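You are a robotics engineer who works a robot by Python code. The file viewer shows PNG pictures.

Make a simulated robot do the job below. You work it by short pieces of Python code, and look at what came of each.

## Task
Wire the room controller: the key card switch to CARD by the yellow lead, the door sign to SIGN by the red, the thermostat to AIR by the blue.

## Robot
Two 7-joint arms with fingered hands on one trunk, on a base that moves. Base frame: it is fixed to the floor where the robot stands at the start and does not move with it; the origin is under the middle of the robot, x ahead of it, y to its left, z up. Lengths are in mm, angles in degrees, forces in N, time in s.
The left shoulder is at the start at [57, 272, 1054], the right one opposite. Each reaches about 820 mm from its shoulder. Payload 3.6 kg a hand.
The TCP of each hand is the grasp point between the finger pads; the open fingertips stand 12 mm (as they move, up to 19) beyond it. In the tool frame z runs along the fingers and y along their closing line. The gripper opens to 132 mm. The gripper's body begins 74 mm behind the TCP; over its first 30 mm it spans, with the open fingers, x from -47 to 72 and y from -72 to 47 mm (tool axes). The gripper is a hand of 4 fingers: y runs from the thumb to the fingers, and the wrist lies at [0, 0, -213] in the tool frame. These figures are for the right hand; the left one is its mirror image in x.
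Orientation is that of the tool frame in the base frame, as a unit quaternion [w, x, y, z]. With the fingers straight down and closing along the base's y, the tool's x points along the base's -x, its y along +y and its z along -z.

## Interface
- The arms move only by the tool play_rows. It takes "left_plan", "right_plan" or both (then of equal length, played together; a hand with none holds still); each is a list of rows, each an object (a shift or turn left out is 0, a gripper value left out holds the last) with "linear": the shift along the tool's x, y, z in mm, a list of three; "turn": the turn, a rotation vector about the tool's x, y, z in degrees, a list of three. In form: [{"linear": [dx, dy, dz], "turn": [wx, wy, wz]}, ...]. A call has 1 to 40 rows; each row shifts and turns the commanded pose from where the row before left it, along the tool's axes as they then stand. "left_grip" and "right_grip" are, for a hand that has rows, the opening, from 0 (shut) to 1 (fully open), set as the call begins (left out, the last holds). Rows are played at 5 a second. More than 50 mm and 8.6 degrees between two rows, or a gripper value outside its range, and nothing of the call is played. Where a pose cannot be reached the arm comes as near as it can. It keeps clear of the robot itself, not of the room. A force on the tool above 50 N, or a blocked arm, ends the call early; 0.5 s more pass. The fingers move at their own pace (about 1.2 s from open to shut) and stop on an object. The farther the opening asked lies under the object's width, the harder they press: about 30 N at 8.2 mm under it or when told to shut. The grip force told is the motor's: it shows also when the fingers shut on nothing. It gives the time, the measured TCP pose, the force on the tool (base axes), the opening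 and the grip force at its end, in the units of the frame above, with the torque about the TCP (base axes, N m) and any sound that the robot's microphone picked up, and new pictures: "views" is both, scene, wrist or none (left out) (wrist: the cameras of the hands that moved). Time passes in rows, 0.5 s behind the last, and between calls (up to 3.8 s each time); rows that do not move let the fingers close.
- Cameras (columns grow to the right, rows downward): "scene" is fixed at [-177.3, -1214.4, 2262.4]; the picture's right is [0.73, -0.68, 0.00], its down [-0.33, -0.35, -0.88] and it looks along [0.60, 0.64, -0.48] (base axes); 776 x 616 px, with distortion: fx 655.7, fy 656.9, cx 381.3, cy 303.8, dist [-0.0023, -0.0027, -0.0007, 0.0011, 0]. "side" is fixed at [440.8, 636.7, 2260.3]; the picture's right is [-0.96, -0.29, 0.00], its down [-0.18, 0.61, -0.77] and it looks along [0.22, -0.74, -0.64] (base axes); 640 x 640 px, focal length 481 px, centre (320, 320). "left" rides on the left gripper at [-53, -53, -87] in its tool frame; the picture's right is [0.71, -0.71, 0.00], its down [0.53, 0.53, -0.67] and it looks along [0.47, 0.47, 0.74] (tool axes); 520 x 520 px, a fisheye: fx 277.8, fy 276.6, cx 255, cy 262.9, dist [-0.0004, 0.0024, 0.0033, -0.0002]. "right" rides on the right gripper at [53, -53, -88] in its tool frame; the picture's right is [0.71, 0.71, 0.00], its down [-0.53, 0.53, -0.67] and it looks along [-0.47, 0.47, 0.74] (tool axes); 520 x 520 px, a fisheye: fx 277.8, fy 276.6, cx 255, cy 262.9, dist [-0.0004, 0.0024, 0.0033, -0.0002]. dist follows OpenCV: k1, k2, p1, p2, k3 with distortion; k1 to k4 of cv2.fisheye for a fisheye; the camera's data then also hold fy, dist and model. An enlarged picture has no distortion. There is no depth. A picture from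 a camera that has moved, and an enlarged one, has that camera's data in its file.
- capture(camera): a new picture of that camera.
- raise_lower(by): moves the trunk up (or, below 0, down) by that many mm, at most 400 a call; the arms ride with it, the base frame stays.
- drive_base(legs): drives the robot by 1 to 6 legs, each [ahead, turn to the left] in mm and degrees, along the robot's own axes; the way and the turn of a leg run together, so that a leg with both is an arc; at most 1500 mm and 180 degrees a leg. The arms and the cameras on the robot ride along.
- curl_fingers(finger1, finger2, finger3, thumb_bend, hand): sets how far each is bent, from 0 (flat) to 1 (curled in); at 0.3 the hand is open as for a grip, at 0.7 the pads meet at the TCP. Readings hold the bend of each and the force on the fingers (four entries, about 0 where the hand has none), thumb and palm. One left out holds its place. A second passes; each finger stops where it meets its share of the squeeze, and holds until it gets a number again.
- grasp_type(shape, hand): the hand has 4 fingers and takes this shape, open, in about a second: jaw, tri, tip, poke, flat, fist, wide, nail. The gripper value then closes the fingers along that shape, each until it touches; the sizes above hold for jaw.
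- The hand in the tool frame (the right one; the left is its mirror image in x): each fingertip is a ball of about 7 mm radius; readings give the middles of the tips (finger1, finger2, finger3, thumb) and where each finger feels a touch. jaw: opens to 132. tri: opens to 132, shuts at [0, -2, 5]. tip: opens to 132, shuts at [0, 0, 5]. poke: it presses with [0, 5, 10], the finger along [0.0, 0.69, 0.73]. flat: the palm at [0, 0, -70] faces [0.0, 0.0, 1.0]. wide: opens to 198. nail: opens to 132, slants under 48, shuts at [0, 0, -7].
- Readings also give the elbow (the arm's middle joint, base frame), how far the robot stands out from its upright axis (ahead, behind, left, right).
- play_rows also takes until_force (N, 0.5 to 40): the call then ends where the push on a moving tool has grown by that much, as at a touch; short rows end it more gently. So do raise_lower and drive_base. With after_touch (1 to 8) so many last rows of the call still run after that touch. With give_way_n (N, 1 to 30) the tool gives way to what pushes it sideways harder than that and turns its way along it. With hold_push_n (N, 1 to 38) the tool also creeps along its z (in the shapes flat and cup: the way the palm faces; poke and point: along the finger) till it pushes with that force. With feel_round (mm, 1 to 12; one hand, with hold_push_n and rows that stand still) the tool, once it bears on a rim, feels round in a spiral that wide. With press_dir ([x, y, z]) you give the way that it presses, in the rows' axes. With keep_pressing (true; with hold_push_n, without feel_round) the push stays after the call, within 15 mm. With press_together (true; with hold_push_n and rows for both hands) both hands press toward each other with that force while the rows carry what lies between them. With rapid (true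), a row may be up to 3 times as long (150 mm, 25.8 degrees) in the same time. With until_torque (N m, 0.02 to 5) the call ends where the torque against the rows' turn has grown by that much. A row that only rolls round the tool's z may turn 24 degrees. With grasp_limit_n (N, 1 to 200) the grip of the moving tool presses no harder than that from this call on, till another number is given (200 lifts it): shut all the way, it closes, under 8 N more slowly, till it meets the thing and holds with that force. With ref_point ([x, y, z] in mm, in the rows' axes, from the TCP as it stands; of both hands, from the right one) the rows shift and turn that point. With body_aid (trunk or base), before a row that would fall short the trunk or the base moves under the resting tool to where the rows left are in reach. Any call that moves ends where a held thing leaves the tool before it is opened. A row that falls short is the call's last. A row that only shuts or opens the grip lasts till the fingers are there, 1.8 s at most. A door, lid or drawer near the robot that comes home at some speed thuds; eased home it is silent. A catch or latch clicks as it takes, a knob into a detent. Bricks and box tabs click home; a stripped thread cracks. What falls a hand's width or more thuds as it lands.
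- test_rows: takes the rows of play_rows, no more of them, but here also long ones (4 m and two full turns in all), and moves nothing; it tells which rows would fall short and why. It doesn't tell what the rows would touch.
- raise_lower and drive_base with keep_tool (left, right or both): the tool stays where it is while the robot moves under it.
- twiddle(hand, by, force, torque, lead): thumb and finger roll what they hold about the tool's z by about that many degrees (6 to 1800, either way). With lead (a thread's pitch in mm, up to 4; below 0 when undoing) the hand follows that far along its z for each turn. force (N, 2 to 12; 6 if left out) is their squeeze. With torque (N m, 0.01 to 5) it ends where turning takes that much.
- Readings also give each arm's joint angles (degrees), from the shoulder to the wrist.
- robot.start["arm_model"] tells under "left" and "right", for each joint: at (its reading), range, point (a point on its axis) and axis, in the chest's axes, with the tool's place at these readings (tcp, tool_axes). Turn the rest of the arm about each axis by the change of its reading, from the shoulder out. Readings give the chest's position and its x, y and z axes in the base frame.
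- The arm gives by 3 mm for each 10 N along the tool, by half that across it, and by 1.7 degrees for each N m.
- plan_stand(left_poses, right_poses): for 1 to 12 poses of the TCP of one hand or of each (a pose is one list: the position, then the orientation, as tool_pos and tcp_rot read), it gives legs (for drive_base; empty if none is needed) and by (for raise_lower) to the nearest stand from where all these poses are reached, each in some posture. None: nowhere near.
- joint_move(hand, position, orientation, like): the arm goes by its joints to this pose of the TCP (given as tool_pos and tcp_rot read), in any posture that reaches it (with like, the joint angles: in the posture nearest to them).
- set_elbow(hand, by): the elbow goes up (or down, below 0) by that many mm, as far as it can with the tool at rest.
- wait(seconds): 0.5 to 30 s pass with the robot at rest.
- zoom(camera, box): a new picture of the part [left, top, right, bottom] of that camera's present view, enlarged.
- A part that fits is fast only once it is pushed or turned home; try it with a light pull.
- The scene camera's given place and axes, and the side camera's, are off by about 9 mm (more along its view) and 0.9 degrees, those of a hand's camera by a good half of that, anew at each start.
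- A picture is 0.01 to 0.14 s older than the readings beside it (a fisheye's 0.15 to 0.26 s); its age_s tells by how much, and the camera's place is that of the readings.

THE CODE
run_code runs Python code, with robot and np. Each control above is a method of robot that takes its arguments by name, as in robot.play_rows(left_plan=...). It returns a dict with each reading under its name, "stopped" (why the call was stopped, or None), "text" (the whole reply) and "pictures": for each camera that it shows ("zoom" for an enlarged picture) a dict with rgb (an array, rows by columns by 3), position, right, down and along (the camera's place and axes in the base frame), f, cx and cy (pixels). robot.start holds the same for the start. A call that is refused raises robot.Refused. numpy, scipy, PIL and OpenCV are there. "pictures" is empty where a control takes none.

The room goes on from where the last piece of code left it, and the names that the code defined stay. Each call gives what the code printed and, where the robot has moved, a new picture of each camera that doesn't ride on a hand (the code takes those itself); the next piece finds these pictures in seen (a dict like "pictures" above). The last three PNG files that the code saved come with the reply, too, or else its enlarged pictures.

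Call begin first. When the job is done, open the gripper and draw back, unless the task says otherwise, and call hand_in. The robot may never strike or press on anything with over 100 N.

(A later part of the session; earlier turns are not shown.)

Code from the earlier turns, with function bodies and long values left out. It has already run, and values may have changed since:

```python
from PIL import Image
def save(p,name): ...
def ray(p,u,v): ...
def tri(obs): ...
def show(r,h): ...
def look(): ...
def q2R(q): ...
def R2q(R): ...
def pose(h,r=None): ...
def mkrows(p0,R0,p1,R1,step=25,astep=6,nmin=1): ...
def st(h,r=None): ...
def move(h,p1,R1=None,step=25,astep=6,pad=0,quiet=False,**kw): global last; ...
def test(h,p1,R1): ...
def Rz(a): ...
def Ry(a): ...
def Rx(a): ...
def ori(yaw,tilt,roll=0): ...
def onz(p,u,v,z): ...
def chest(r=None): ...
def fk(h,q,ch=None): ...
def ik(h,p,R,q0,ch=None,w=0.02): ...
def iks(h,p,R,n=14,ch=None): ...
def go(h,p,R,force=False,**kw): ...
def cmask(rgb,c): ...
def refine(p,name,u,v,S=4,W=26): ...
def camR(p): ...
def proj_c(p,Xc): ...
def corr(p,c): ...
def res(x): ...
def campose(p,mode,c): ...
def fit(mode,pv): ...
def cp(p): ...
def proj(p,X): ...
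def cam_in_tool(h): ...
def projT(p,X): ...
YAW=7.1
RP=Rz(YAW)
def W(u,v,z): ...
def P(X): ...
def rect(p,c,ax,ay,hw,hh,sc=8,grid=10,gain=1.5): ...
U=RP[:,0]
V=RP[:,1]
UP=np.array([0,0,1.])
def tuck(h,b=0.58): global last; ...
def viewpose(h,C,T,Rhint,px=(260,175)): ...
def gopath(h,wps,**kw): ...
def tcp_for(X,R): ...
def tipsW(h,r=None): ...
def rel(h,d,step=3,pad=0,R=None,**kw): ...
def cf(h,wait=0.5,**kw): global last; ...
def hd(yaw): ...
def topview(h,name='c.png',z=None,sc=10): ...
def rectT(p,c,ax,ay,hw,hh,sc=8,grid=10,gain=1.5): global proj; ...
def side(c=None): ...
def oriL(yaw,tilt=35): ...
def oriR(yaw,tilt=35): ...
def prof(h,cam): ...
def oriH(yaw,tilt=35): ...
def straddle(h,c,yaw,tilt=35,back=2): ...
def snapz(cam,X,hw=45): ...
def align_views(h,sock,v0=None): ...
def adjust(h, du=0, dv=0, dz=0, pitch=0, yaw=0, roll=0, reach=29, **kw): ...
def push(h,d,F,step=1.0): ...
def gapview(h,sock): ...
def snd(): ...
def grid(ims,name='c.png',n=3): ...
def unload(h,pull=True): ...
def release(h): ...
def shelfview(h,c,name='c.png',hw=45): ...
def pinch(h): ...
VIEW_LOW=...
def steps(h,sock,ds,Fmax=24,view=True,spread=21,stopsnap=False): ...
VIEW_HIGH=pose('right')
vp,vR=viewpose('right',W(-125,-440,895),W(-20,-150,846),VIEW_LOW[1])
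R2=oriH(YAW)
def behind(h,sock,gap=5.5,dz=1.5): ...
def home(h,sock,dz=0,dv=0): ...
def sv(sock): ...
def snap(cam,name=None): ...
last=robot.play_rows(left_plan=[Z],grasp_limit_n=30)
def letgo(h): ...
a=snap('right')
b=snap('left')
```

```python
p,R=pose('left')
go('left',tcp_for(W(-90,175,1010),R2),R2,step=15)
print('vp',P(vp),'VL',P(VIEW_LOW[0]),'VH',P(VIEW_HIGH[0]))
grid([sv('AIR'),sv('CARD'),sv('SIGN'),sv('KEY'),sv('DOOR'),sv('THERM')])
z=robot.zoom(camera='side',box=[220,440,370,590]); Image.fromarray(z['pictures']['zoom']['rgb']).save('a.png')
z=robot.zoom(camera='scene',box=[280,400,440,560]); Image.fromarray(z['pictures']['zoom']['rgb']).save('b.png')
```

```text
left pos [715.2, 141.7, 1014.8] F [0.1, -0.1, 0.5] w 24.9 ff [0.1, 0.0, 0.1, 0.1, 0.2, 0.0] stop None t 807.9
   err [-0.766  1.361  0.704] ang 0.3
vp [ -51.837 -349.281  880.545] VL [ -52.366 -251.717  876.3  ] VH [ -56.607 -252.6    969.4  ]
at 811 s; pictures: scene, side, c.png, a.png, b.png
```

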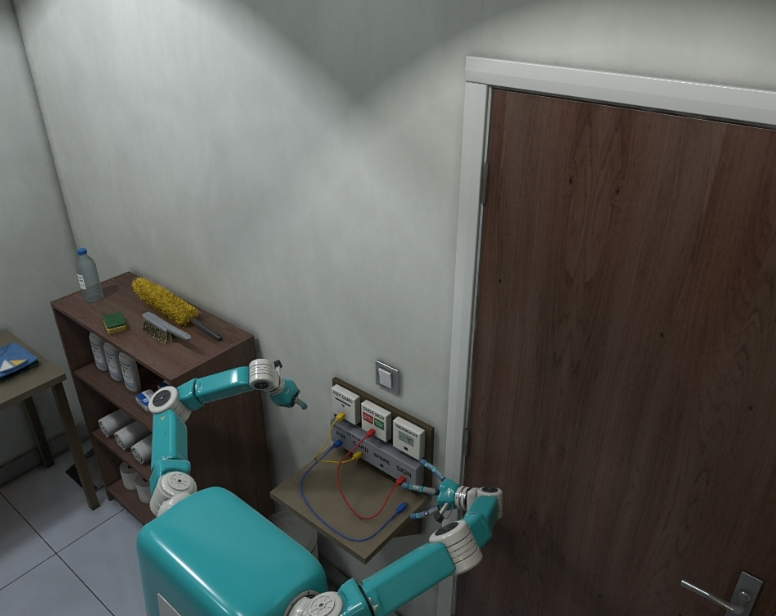

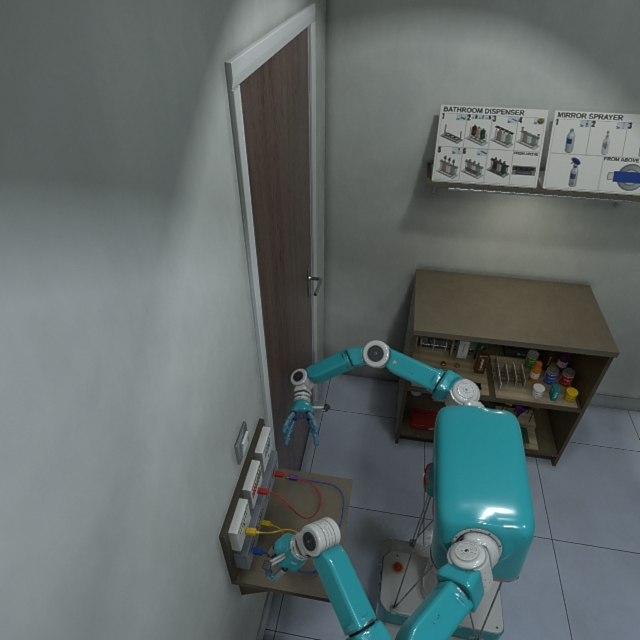

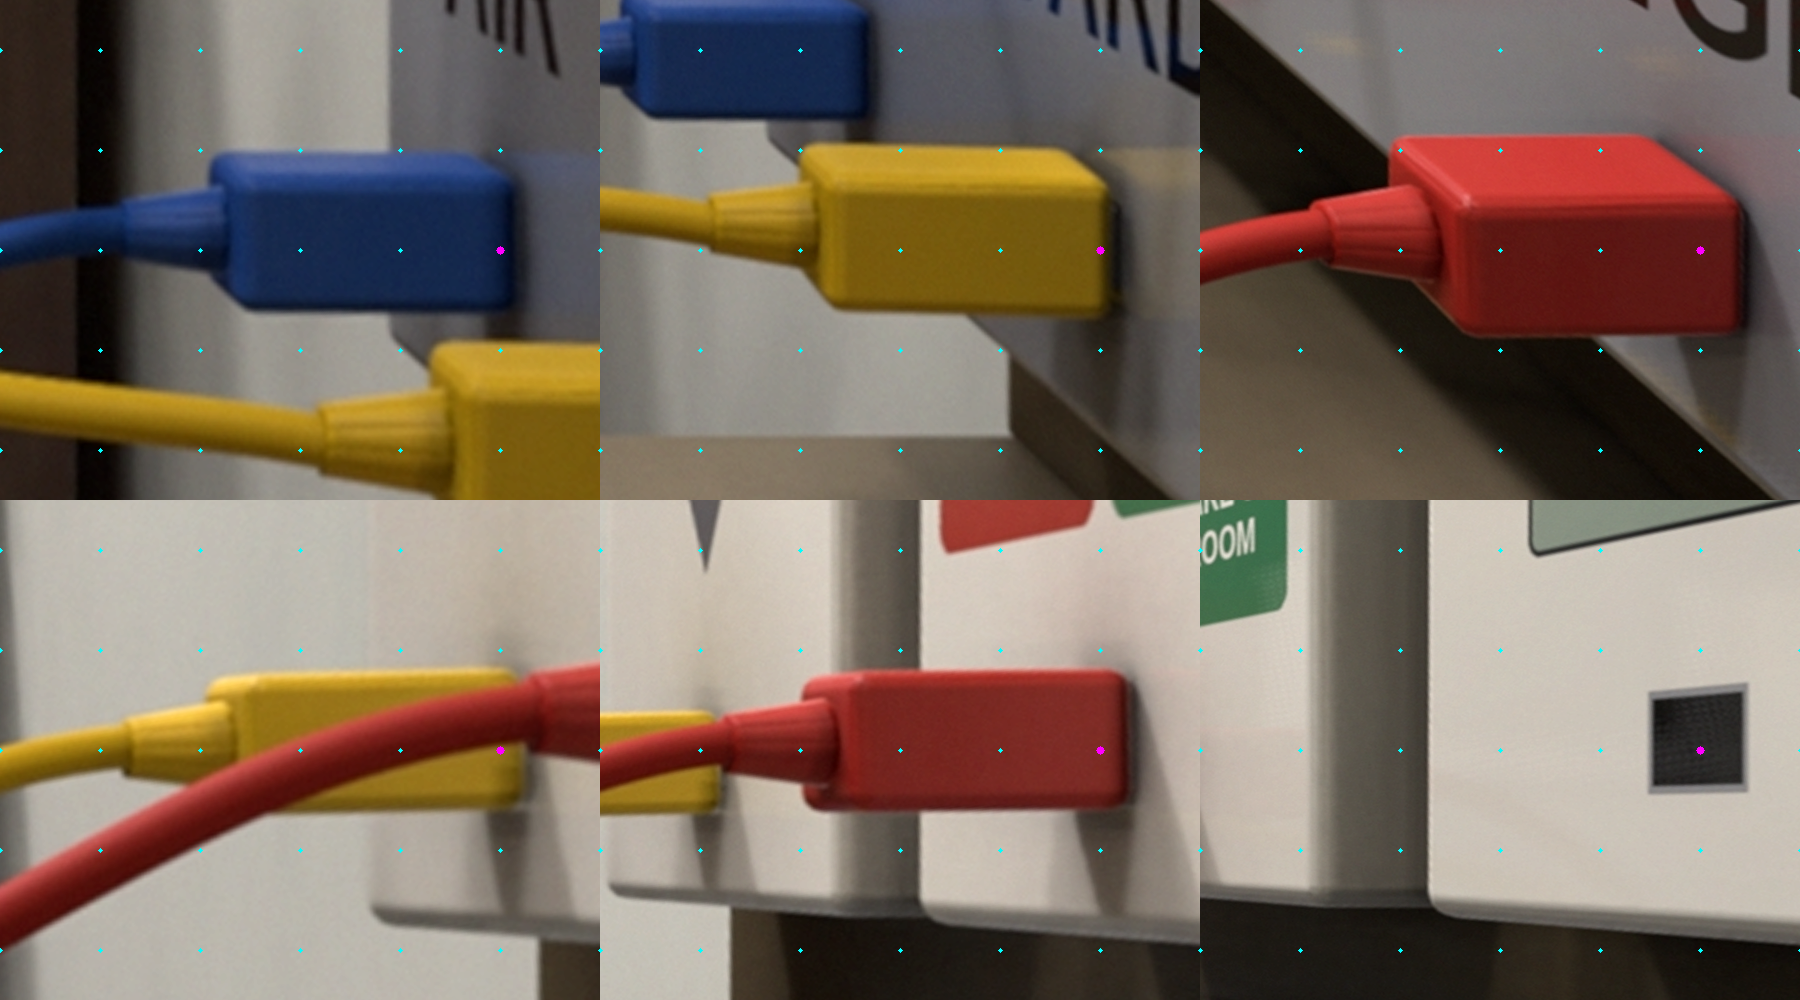

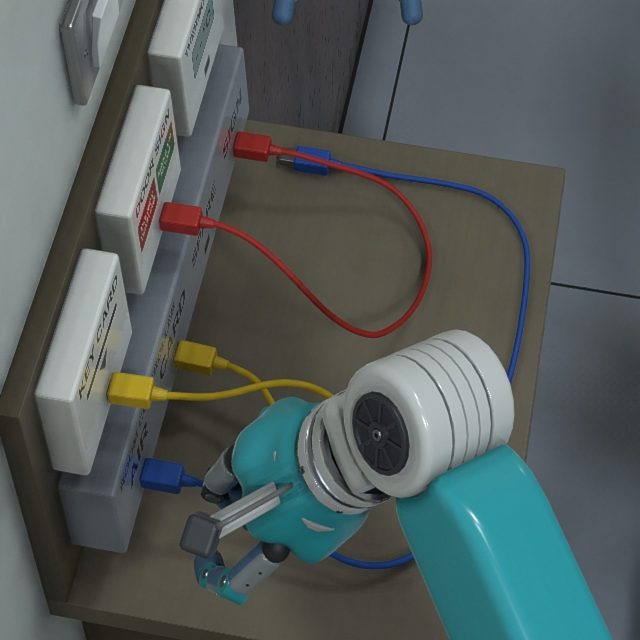

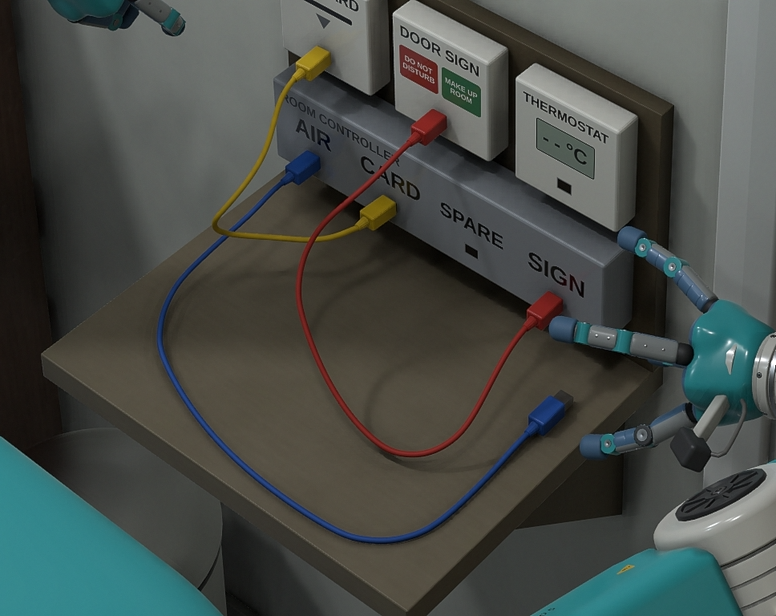

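```python
go('right',vp,vR,step=15)
go('left',tcp_for(W(-90,-225,1010),R2),R2,step=25)
go('left',tcp_for(W(-65,-232,880),R2),R2,step=15,until_force=3)
z=shelfview('left',W(-51.7,-204,793))
```

```text
right pos [822.6, -375.6, 880.2] F [-0.2, -1.0, -1.4] w 132.2 ff [0.0, 0.0, 0.0, 0.1, 0.0, 0.1] stop None t 812.5
   err [ 1.116 -0.749 -0.345] ang 0.4
left pos [763.3, -256.2, 1013.0] F [0.1, 0.4, -0.7] w 24.9 ff [0.1, 0.0, 0.1, 0.1, 0.0, 0.0] stop None t 816.4
   err [-2.106  0.394 -1.096] ang 0.2
left pos [791.1, -262.6, 884.1] F [0.4, -0.7, -0.3] w 24.9 ff [0.0, 0.1, 0.0, 0.0, 0.0, 0.1] stop None t 822.2
   err [ 0.02  -2.15   0.004] ang 0.7
at 823 s; pictures: scene, side, c.png, b.png
```

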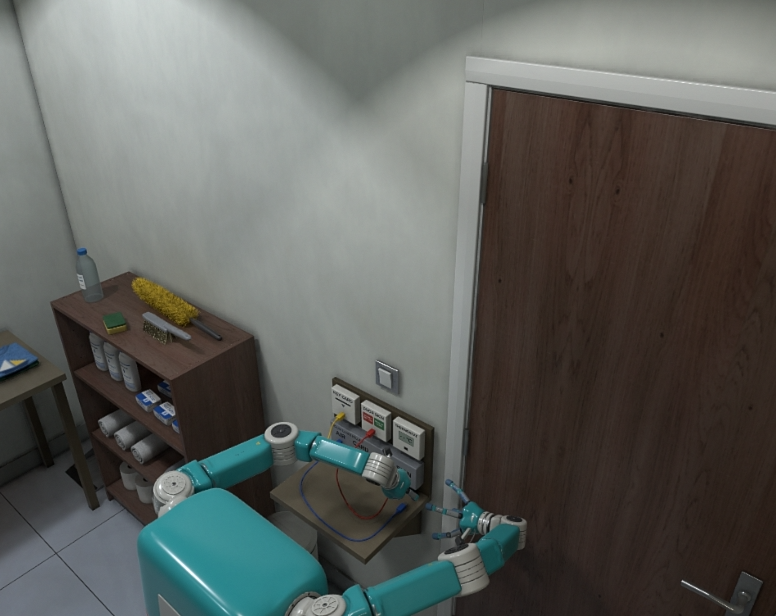

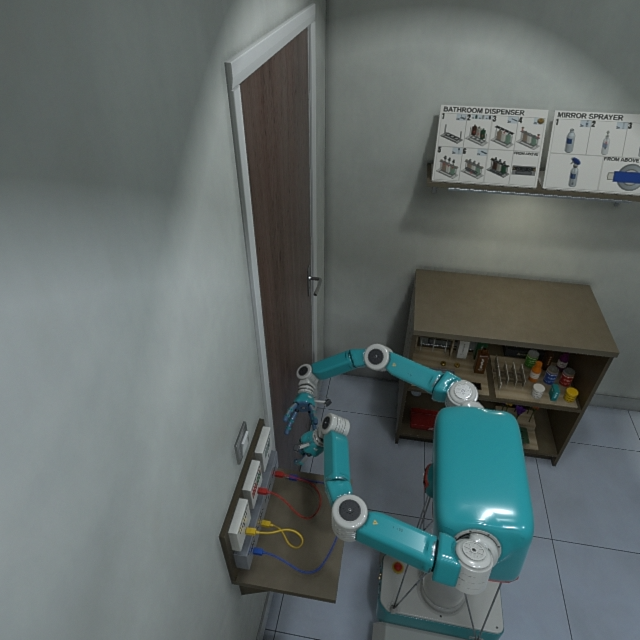

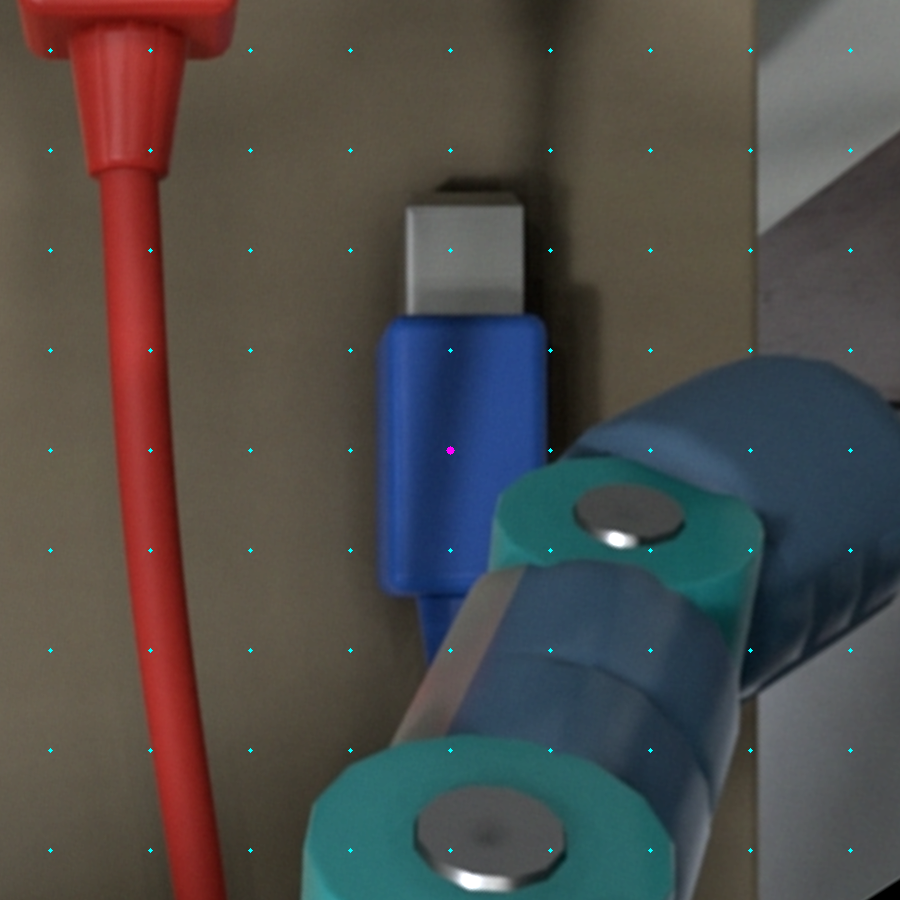

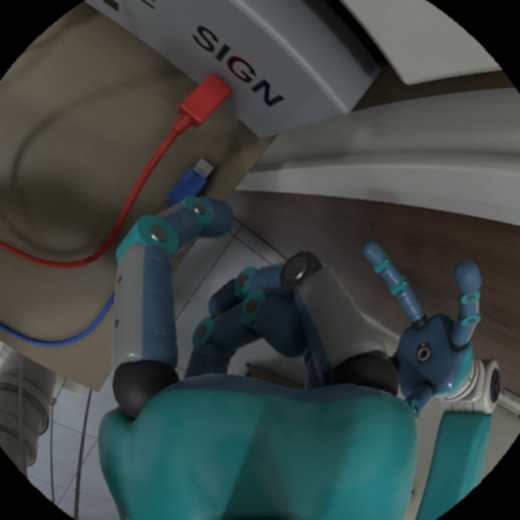

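```python
go('left',tcp_for(W(-57,-236,812),R2),R2,step=8,until_force=2.5)
if not last['stopped']:
    go('left',tcp_for(W(-56.7,-205.5,812),R2),R2,step=3,until_force=2,pad=1)
z=shelfview('left',W(-52.2,-205.5,793))
a=snap('right'); Image.fromarray(a['rgb']).save('a.png')
```

```text
left pos [799.7, -263.3, 814.0] F [0.4, -0.3, -0.6] w 24.9 ff [0.1, 0.1, 0.0, 0.1, 0.0, 0.0] stop None t 825.9
   err [ 0.187  0.131 -2.096] ang 0.4
left pos [795.8, -233.4, 817.6] F [0.6, -0.9, 0.4] w 24.5 ff [0.0, 0.0, 0.1, 0.1, 0.1, 0.0] stop None t 828.7
   err [-0.241 -0.273  1.504] ang 0.3
at 830 s; pictures: scene, side, c.png, b.png, a.png
```

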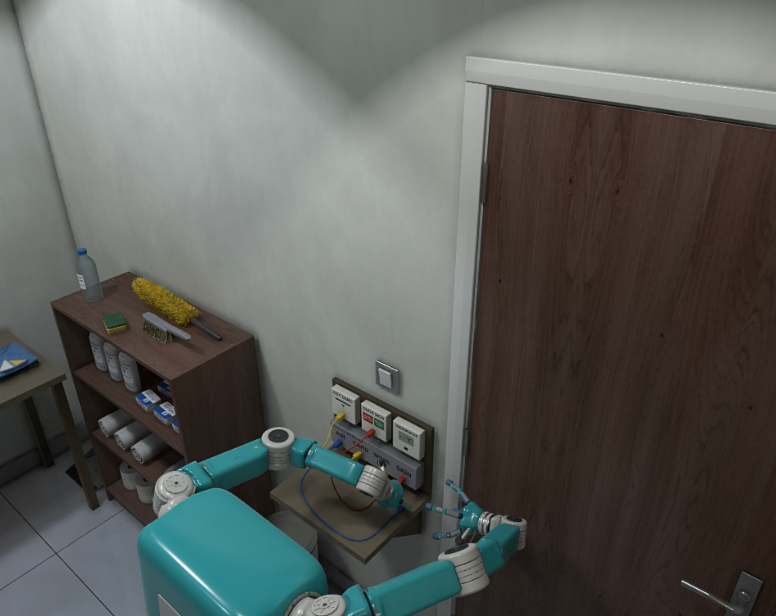

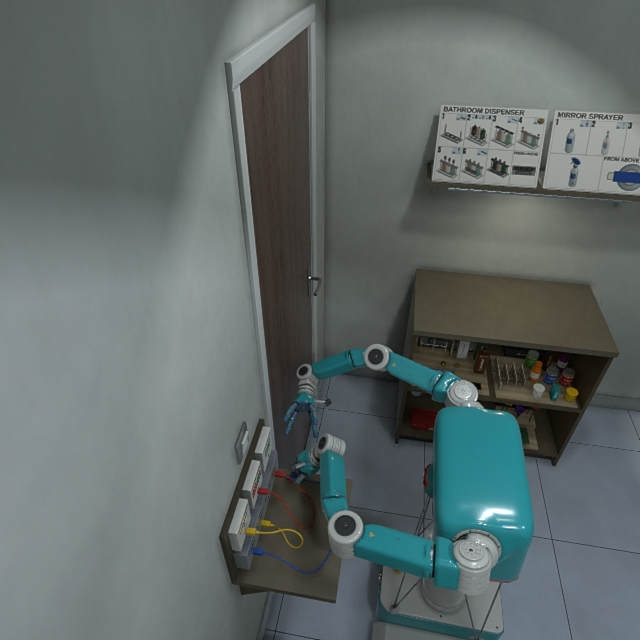

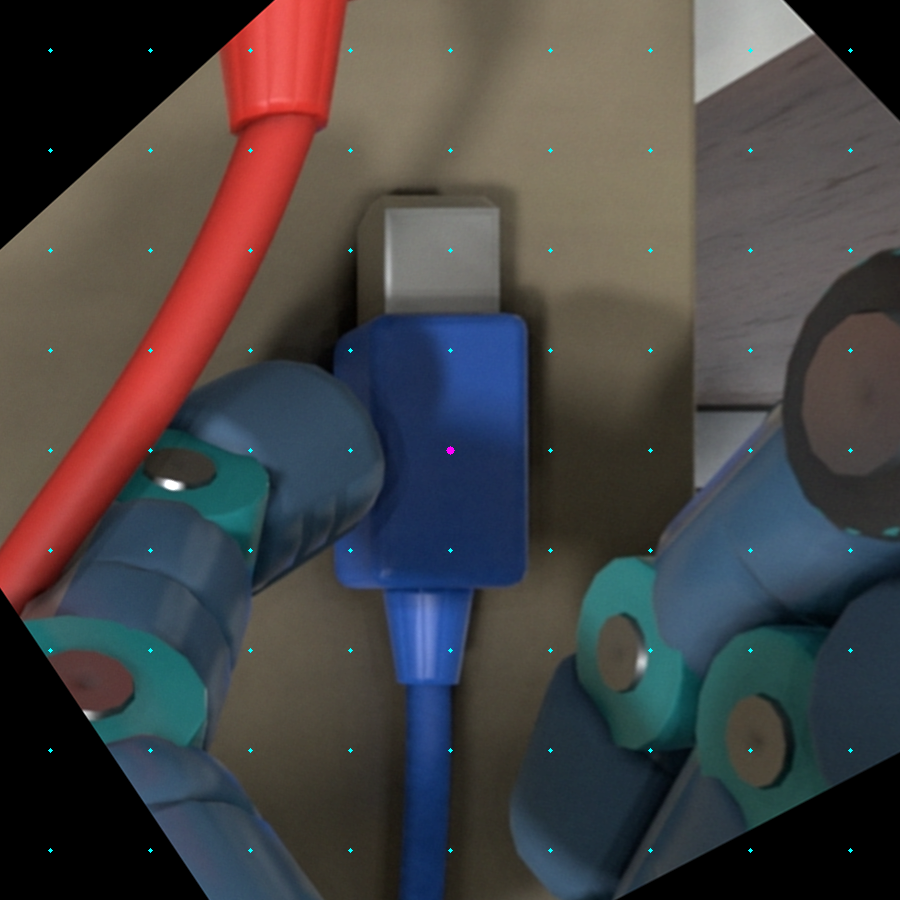

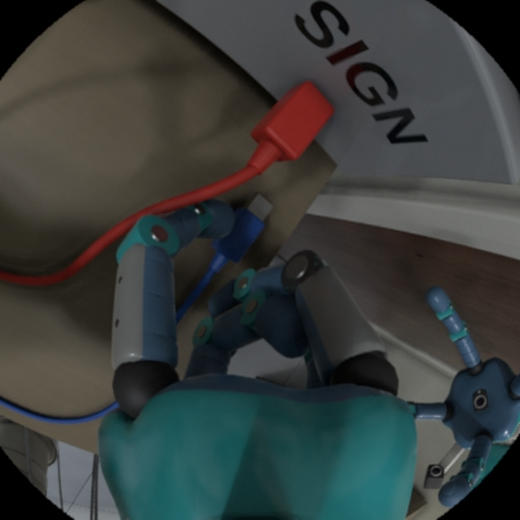

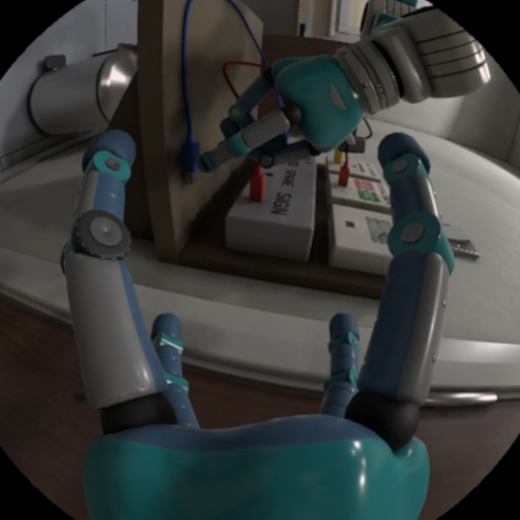

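```python
straddle('left',W(-52.2,-205.5,787),YAW,tilt=35,back=4.5)
rel('left',UP*1.0,pad=1,grasp_limit_n=30)
topview('left')
a=snapz('right',W(-60,-205,800),110); Image.fromarray(a['rgb']).save('a.png')
```

```text
left pos [796.1, -232.0, 815.7] F [0.9, -0.8, -0.5] w 24.7 ff [0.1, 0.1, 0.0, 0.0, 0.0, 0.0] stop None t 830.3
   err [ 0.059  1.127 -0.396] ang 0.3
left pos [795.6, -233.8, 792.9] F [-1.1, -0.3, 2.4] w 26.0 ff [1.9, 0.1, 0.2, 0.0, 0.0, 0.0] stop stopped in row 12 (left hand): the force on the tool changed by as much as was asked; the commanded pose now lies on the row's line, as far along as the tool got t 834.7
   err [-0.441 -0.673  3.804] ang 0.2
tips [array([ -56.31 , -182.008,  787.874]), array([ -56.961, -229.01 ,  787.869])]
left pos [795.7, -233.8, 792.6] F [-0.1, 0.0, -0.1] w 24.5 ff [0.1, 0.0, 0.0, 0.1, 0.1, 0.0] stop None t 835.5
   err [ 0.1  0.  -1.3] ang 0.0
at 837 s; pictures: scene, side, c.png, a.png
```

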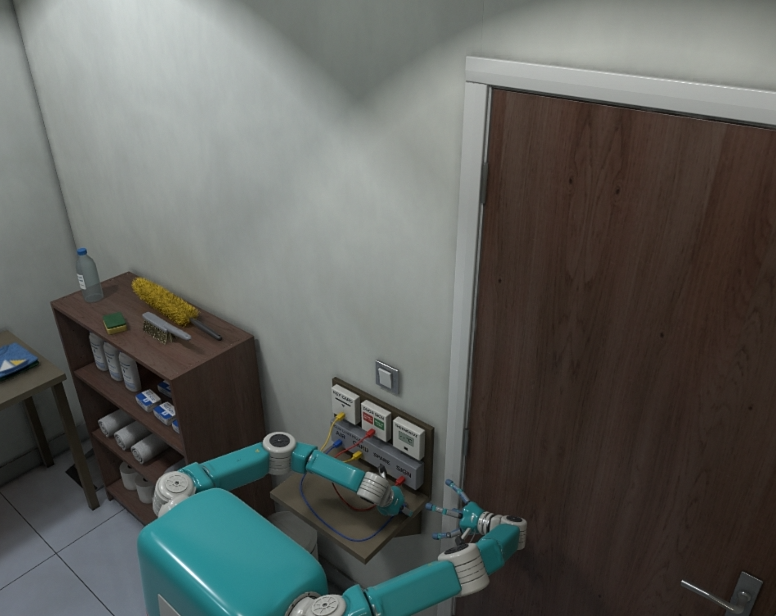

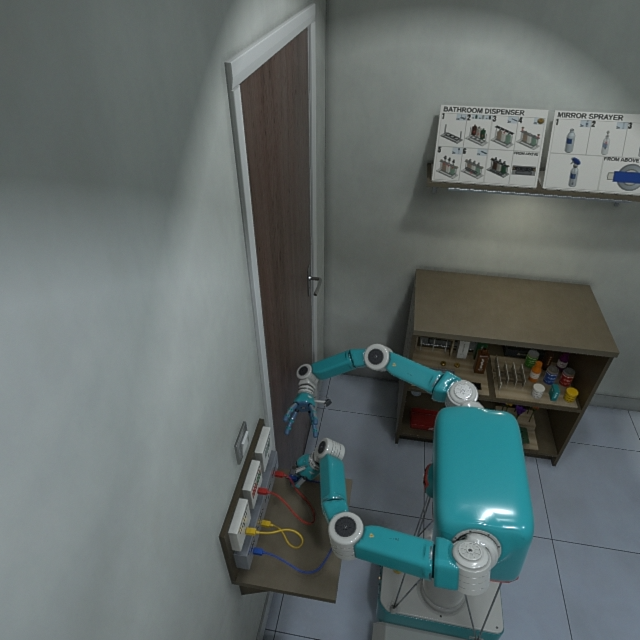

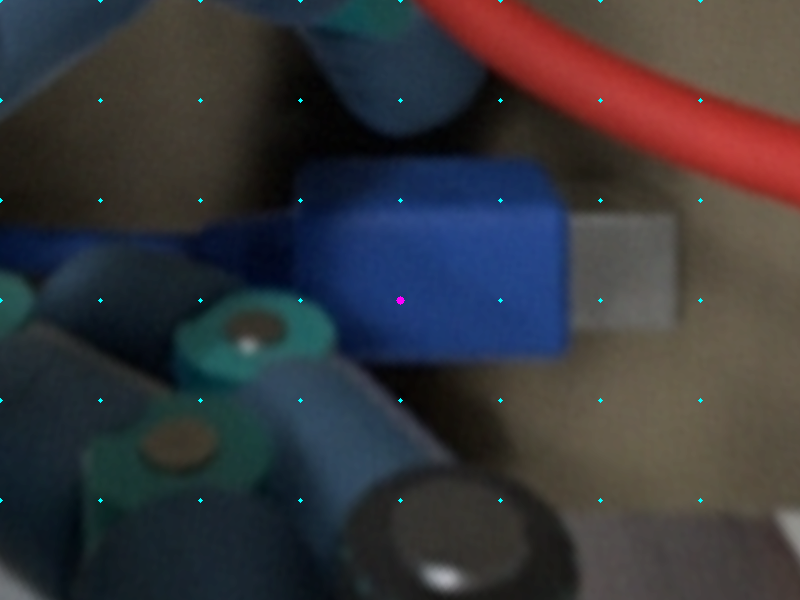

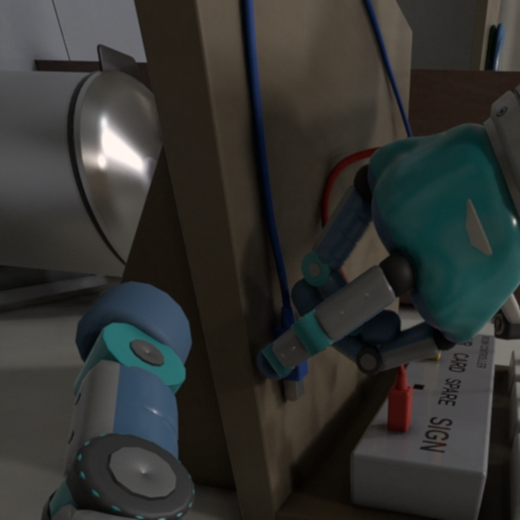

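```python
rel('left',V*1.2+UP*0.3,pad=1)
ok=pinch('left'); print(ok, last['left_touch'])
topview('left')
a=snapz('right',W(-60,-205,800),60); Image.fromarray(a['rgb']).save('a.png')
```

```text
left pos [796.6, -232.5, 794.2] F [0.5, -0.1, 0.5] w 24.4 ff [0.0, 0.0, 0.0, 0.0, 0.0, 0.1] stop None t 837.3
   err [1.048 0.109 1.1  ] ang 0.0
{'finger1': 0.635, 'finger3': 0.635} [0.63, 1.0, 0.63, 0.92] [[-18.8, 0.2, 4.7], [0.3, -17.0, -50.7], [18.2, -0.8, 5.2], [0.2, 17.9, -21.3]] [0.0, 0.0, 0.1, 0.0, 0.0, 0.0]
{'finger1': 0.655, 'finger3': 0.655} [0.65, 1.0, 0.65, 0.92] [[-15.5, -0.7, 5.5], [0.3, -17.0, -50.7], [15.2, -0.4, 5.0], [0.2, 17.9, -21.3]] [0.1, 0.0, 0.0, 0.0, 0.0, 0.0]
{'finger1': 0.67, 'finger3': 0.67} [0.66, 1.0, 0.66, 0.91] [[-13.6, 0.0, 3.6], [0.3, -17.0, -50.7], [11.8, 0.0, 5.6], [0.2, 17.9, -21.3]] [5.1, 0.0, 5.1, 0.0, 0.0, 0.0]
{'finger1': 0.69, 'finger3': 0.69} [0.65, 1.0, 0.65, 0.92] [[-12.9, 0.6, 8.3], [0.3, -17.0, -50.7], [11.7, 0.3, 7.8], [0.2, 17.9, -21.3]] [9.4, 0.0, 7.5, 0.0, 0.0, 0.0]
True [[-8.6, 0.6, 9.4], None, [8.1, 0.3, 7.9], None]
at 845 s; pictures: scene, side, c.png, a.png
```

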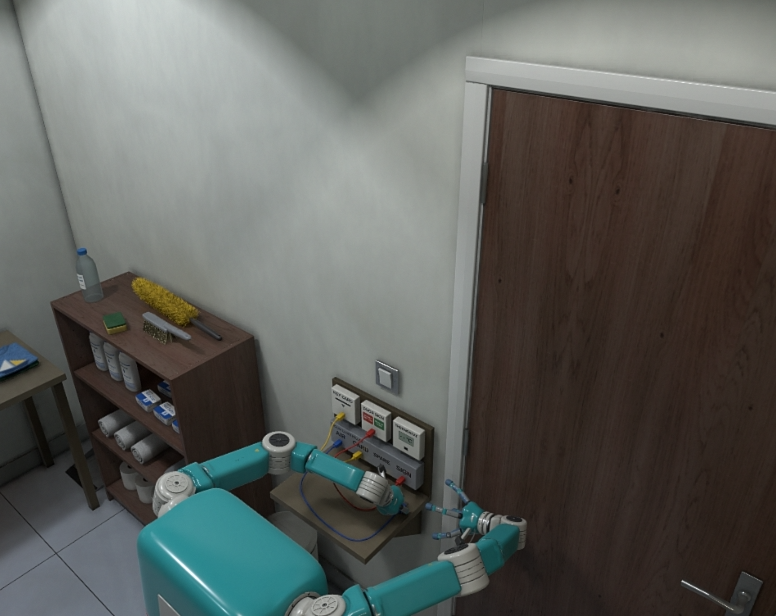

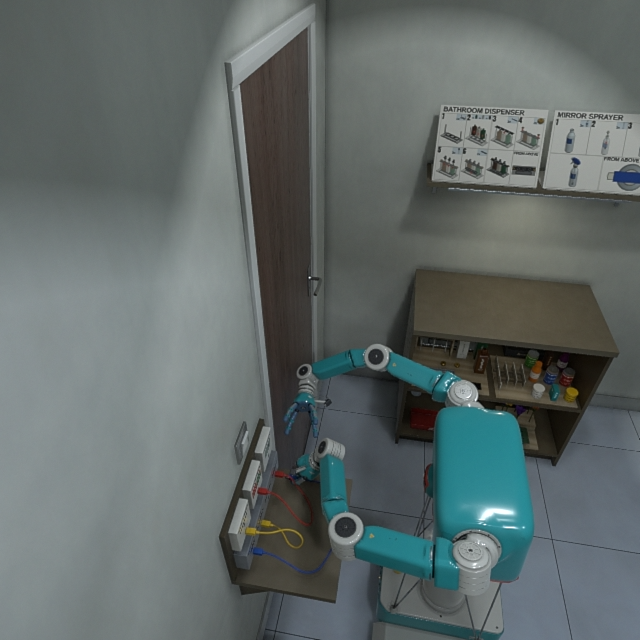

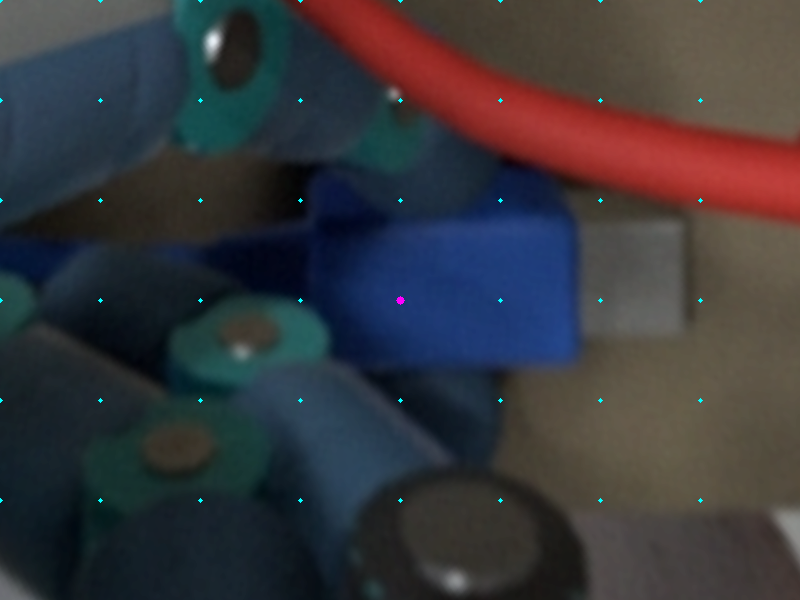

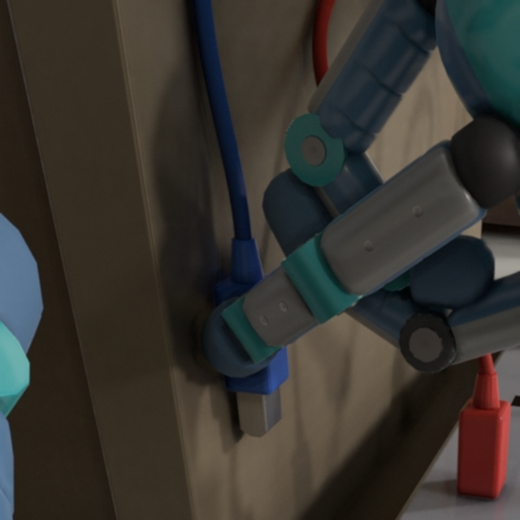

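```python
rel('left',UP*12,step=3,until_force=3)
go('left',tcp_for(W(-57,-228,825),R2),R2,step=4,until_force=3)
print(last['left_fingertips'],last['left_finger forces'])
if not last['stopped']:
    go('left',tcp_for(W(-57,-225,900),R2),R2,step=6,until_force=3)
print(last['left_fingertips'],last['left_finger forces'])
topview('left')
a=snap('right'); b=snap('left')
Image.fromarray(np.hstack([a['rgb'],b['rgb']])).save('b.png')
```

```text
left pos [795.6, -232.8, 806.5] F [-1.1, -0.4, -1.5] w 22.5 ff [7.2, 0.0, 7.3, 0.0, 0.0, 0.0] stop None t 846.2
   err [-0.9 -0.6 -1. ] ang 0.2
left pos [798.7, -254.7, 828.9] F [0.4, 0.7, -0.7] w 22.6 ff [7.4, 0.1, 7.2, 0.1, 0.0, 0.0] stop None t 848.5
   err [ 0.176  0.792 -0.196] ang 0.4
[[-12.9, 0.6, 8.3], [0.3, -17.0, -50.7], [11.7, 0.3, 7.8], [0.2, 17.9, -21.3]] [7.4, 0.1, 7.2, 0.1, 0.0, 0.0]
left pos [799.8, -252.7, 902.9] F [-0.1, -0.3, -0.1] w 22.6 ff [7.2, 0.1, 7.3, 0.1, 0.0, 0.0] stop None t 851.9
   err [ 1.647 -0.185 -1.196] ang 0.5
[[-12.9, 0.6, 8.3], [0.3, -17.0, -50.7], [11.7, 0.3, 7.8], [0.2, 17.9, -21.3]] [7.2, 0.1, 7.3, 0.1, 0.0, 0.0]
at 854 s; pictures: scene, side, c.png, b.png
```

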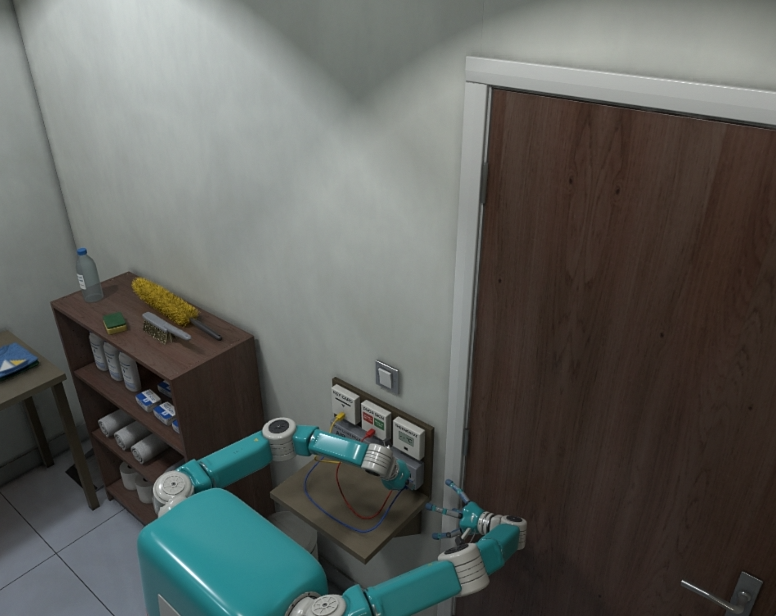

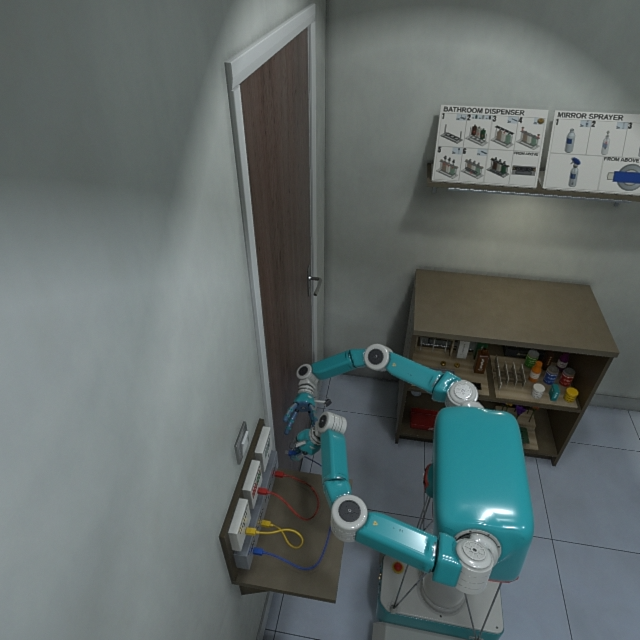

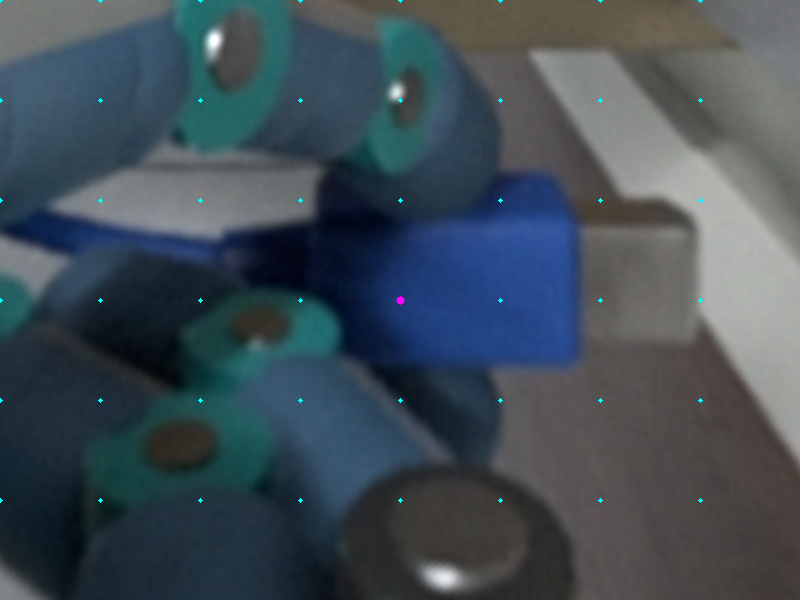

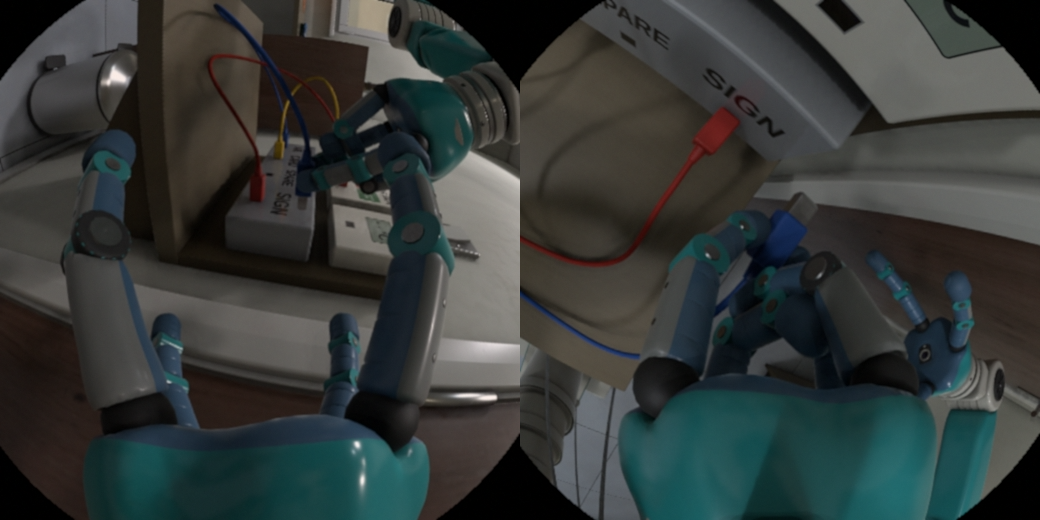

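```python
go('left',tcp_for(W(-50,-190,945),R2),R2,step=6,until_force=3)
go('left',tcp_for(W(-30,-167.7,947),R2),R2,step=4,until_force=3,pad=1)
go('right',vp+UP*92+V*40,vR,step=15)
zs,zt=align_views('left','THERM'); print(P(zs['position']))
```

```text
left pos [801.4, -216.9, 948.5] F [0.4, 0.9, -0.6] w 22.5 ff [7.3, 0.0, 7.3, 0.0, 0.0, 0.0] stop None t 856.6
   err [ 0.627  0.018 -0.596] ang 0.4
left pos [815.7, -191.9, 952.6] F [-0.1, 0.0, 0.1] w 22.6 ff [7.3, 0.0, 7.3, 0.0, 0.1, 0.0] stop None t 858.8
   err [-2.164  0.417  1.504] ang 0.3
right pos [815.7, -334.5, 973.2] F [-0.8, 0.1, -0.8] w 132.2 ff [0.1, 0.1, 0.1, 0.0, 0.0, 0.0] stop None t 860.8
   err [-0.84   0.657  0.655] ang 0.3
[-122.877 -400.342  988.2  ]
at 862 s; pictures: scene, side, a.png, b.png
```

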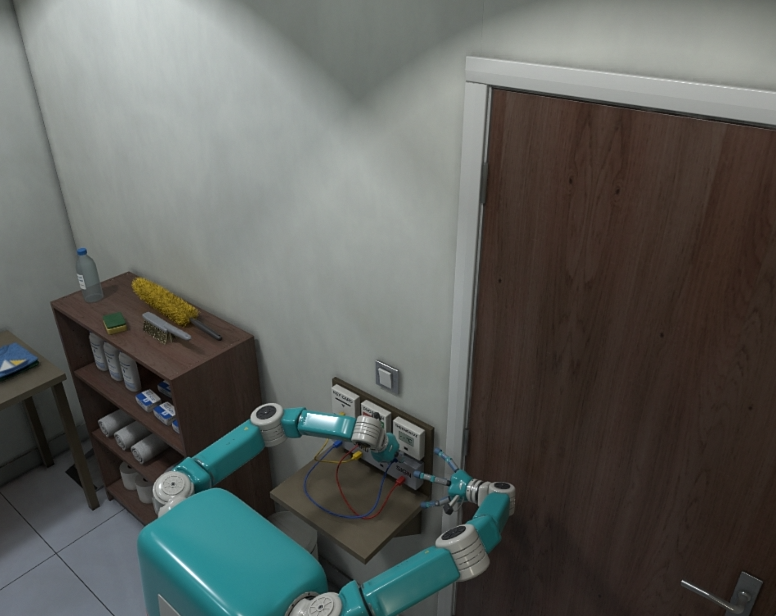

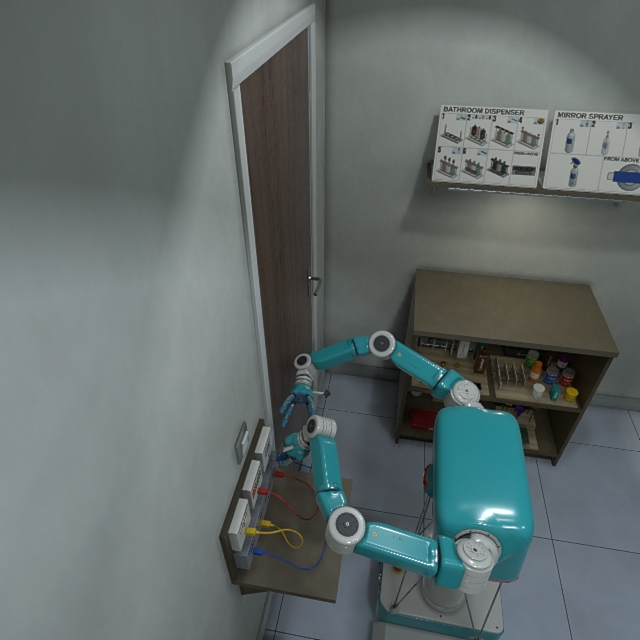

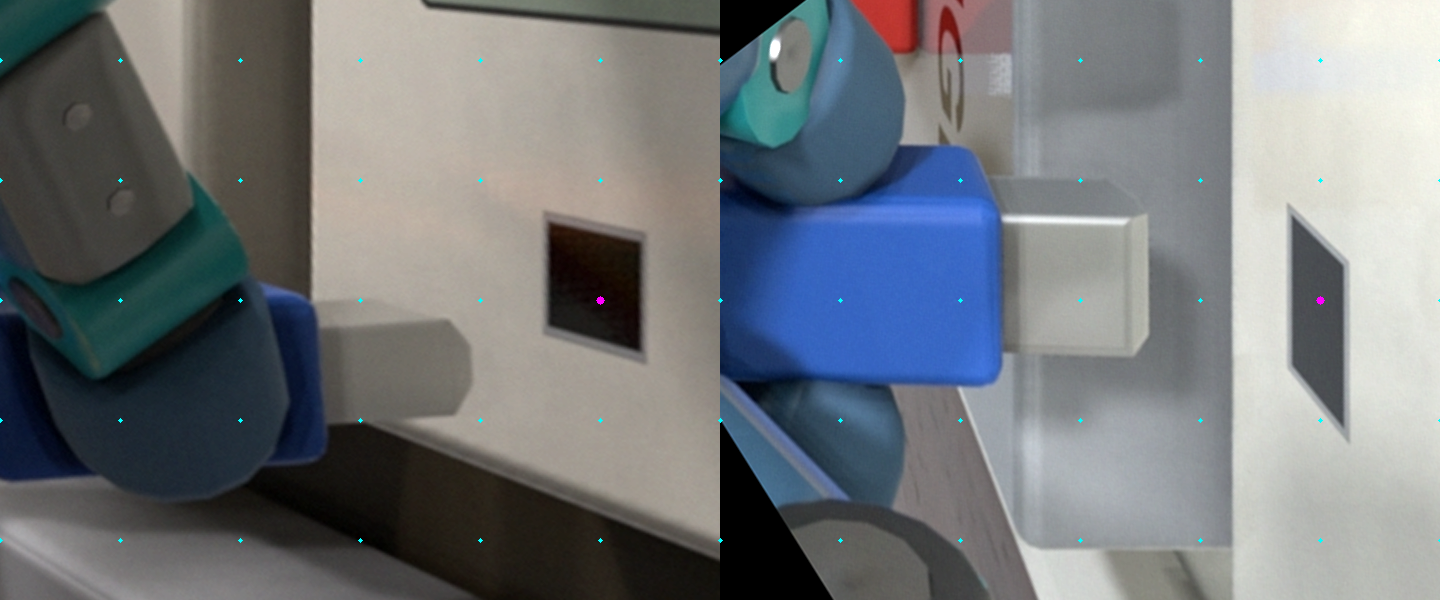

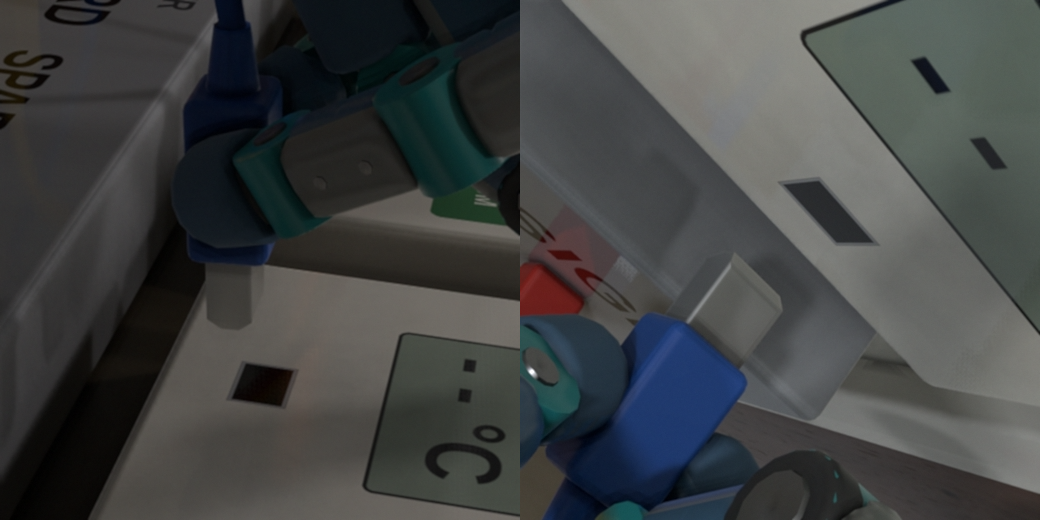

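```python
adjust('left',du=8,dz=5.6,dv=-1.5,pitch=-3)
zs,zt=align_views('left','THERM')
```

```text
left pos [826.0, -192.3, 959.7] F [-0.6, 0.5, -0.3] w 22.6 ff [7.3, 0.1, 7.4, 0.0, 0.0, 0.1] stop None t 863.5
   err [ 1.287 -0.861  0.243] ang 0.3
at 865 s; pictures: scene, side, a.png, b.png
```

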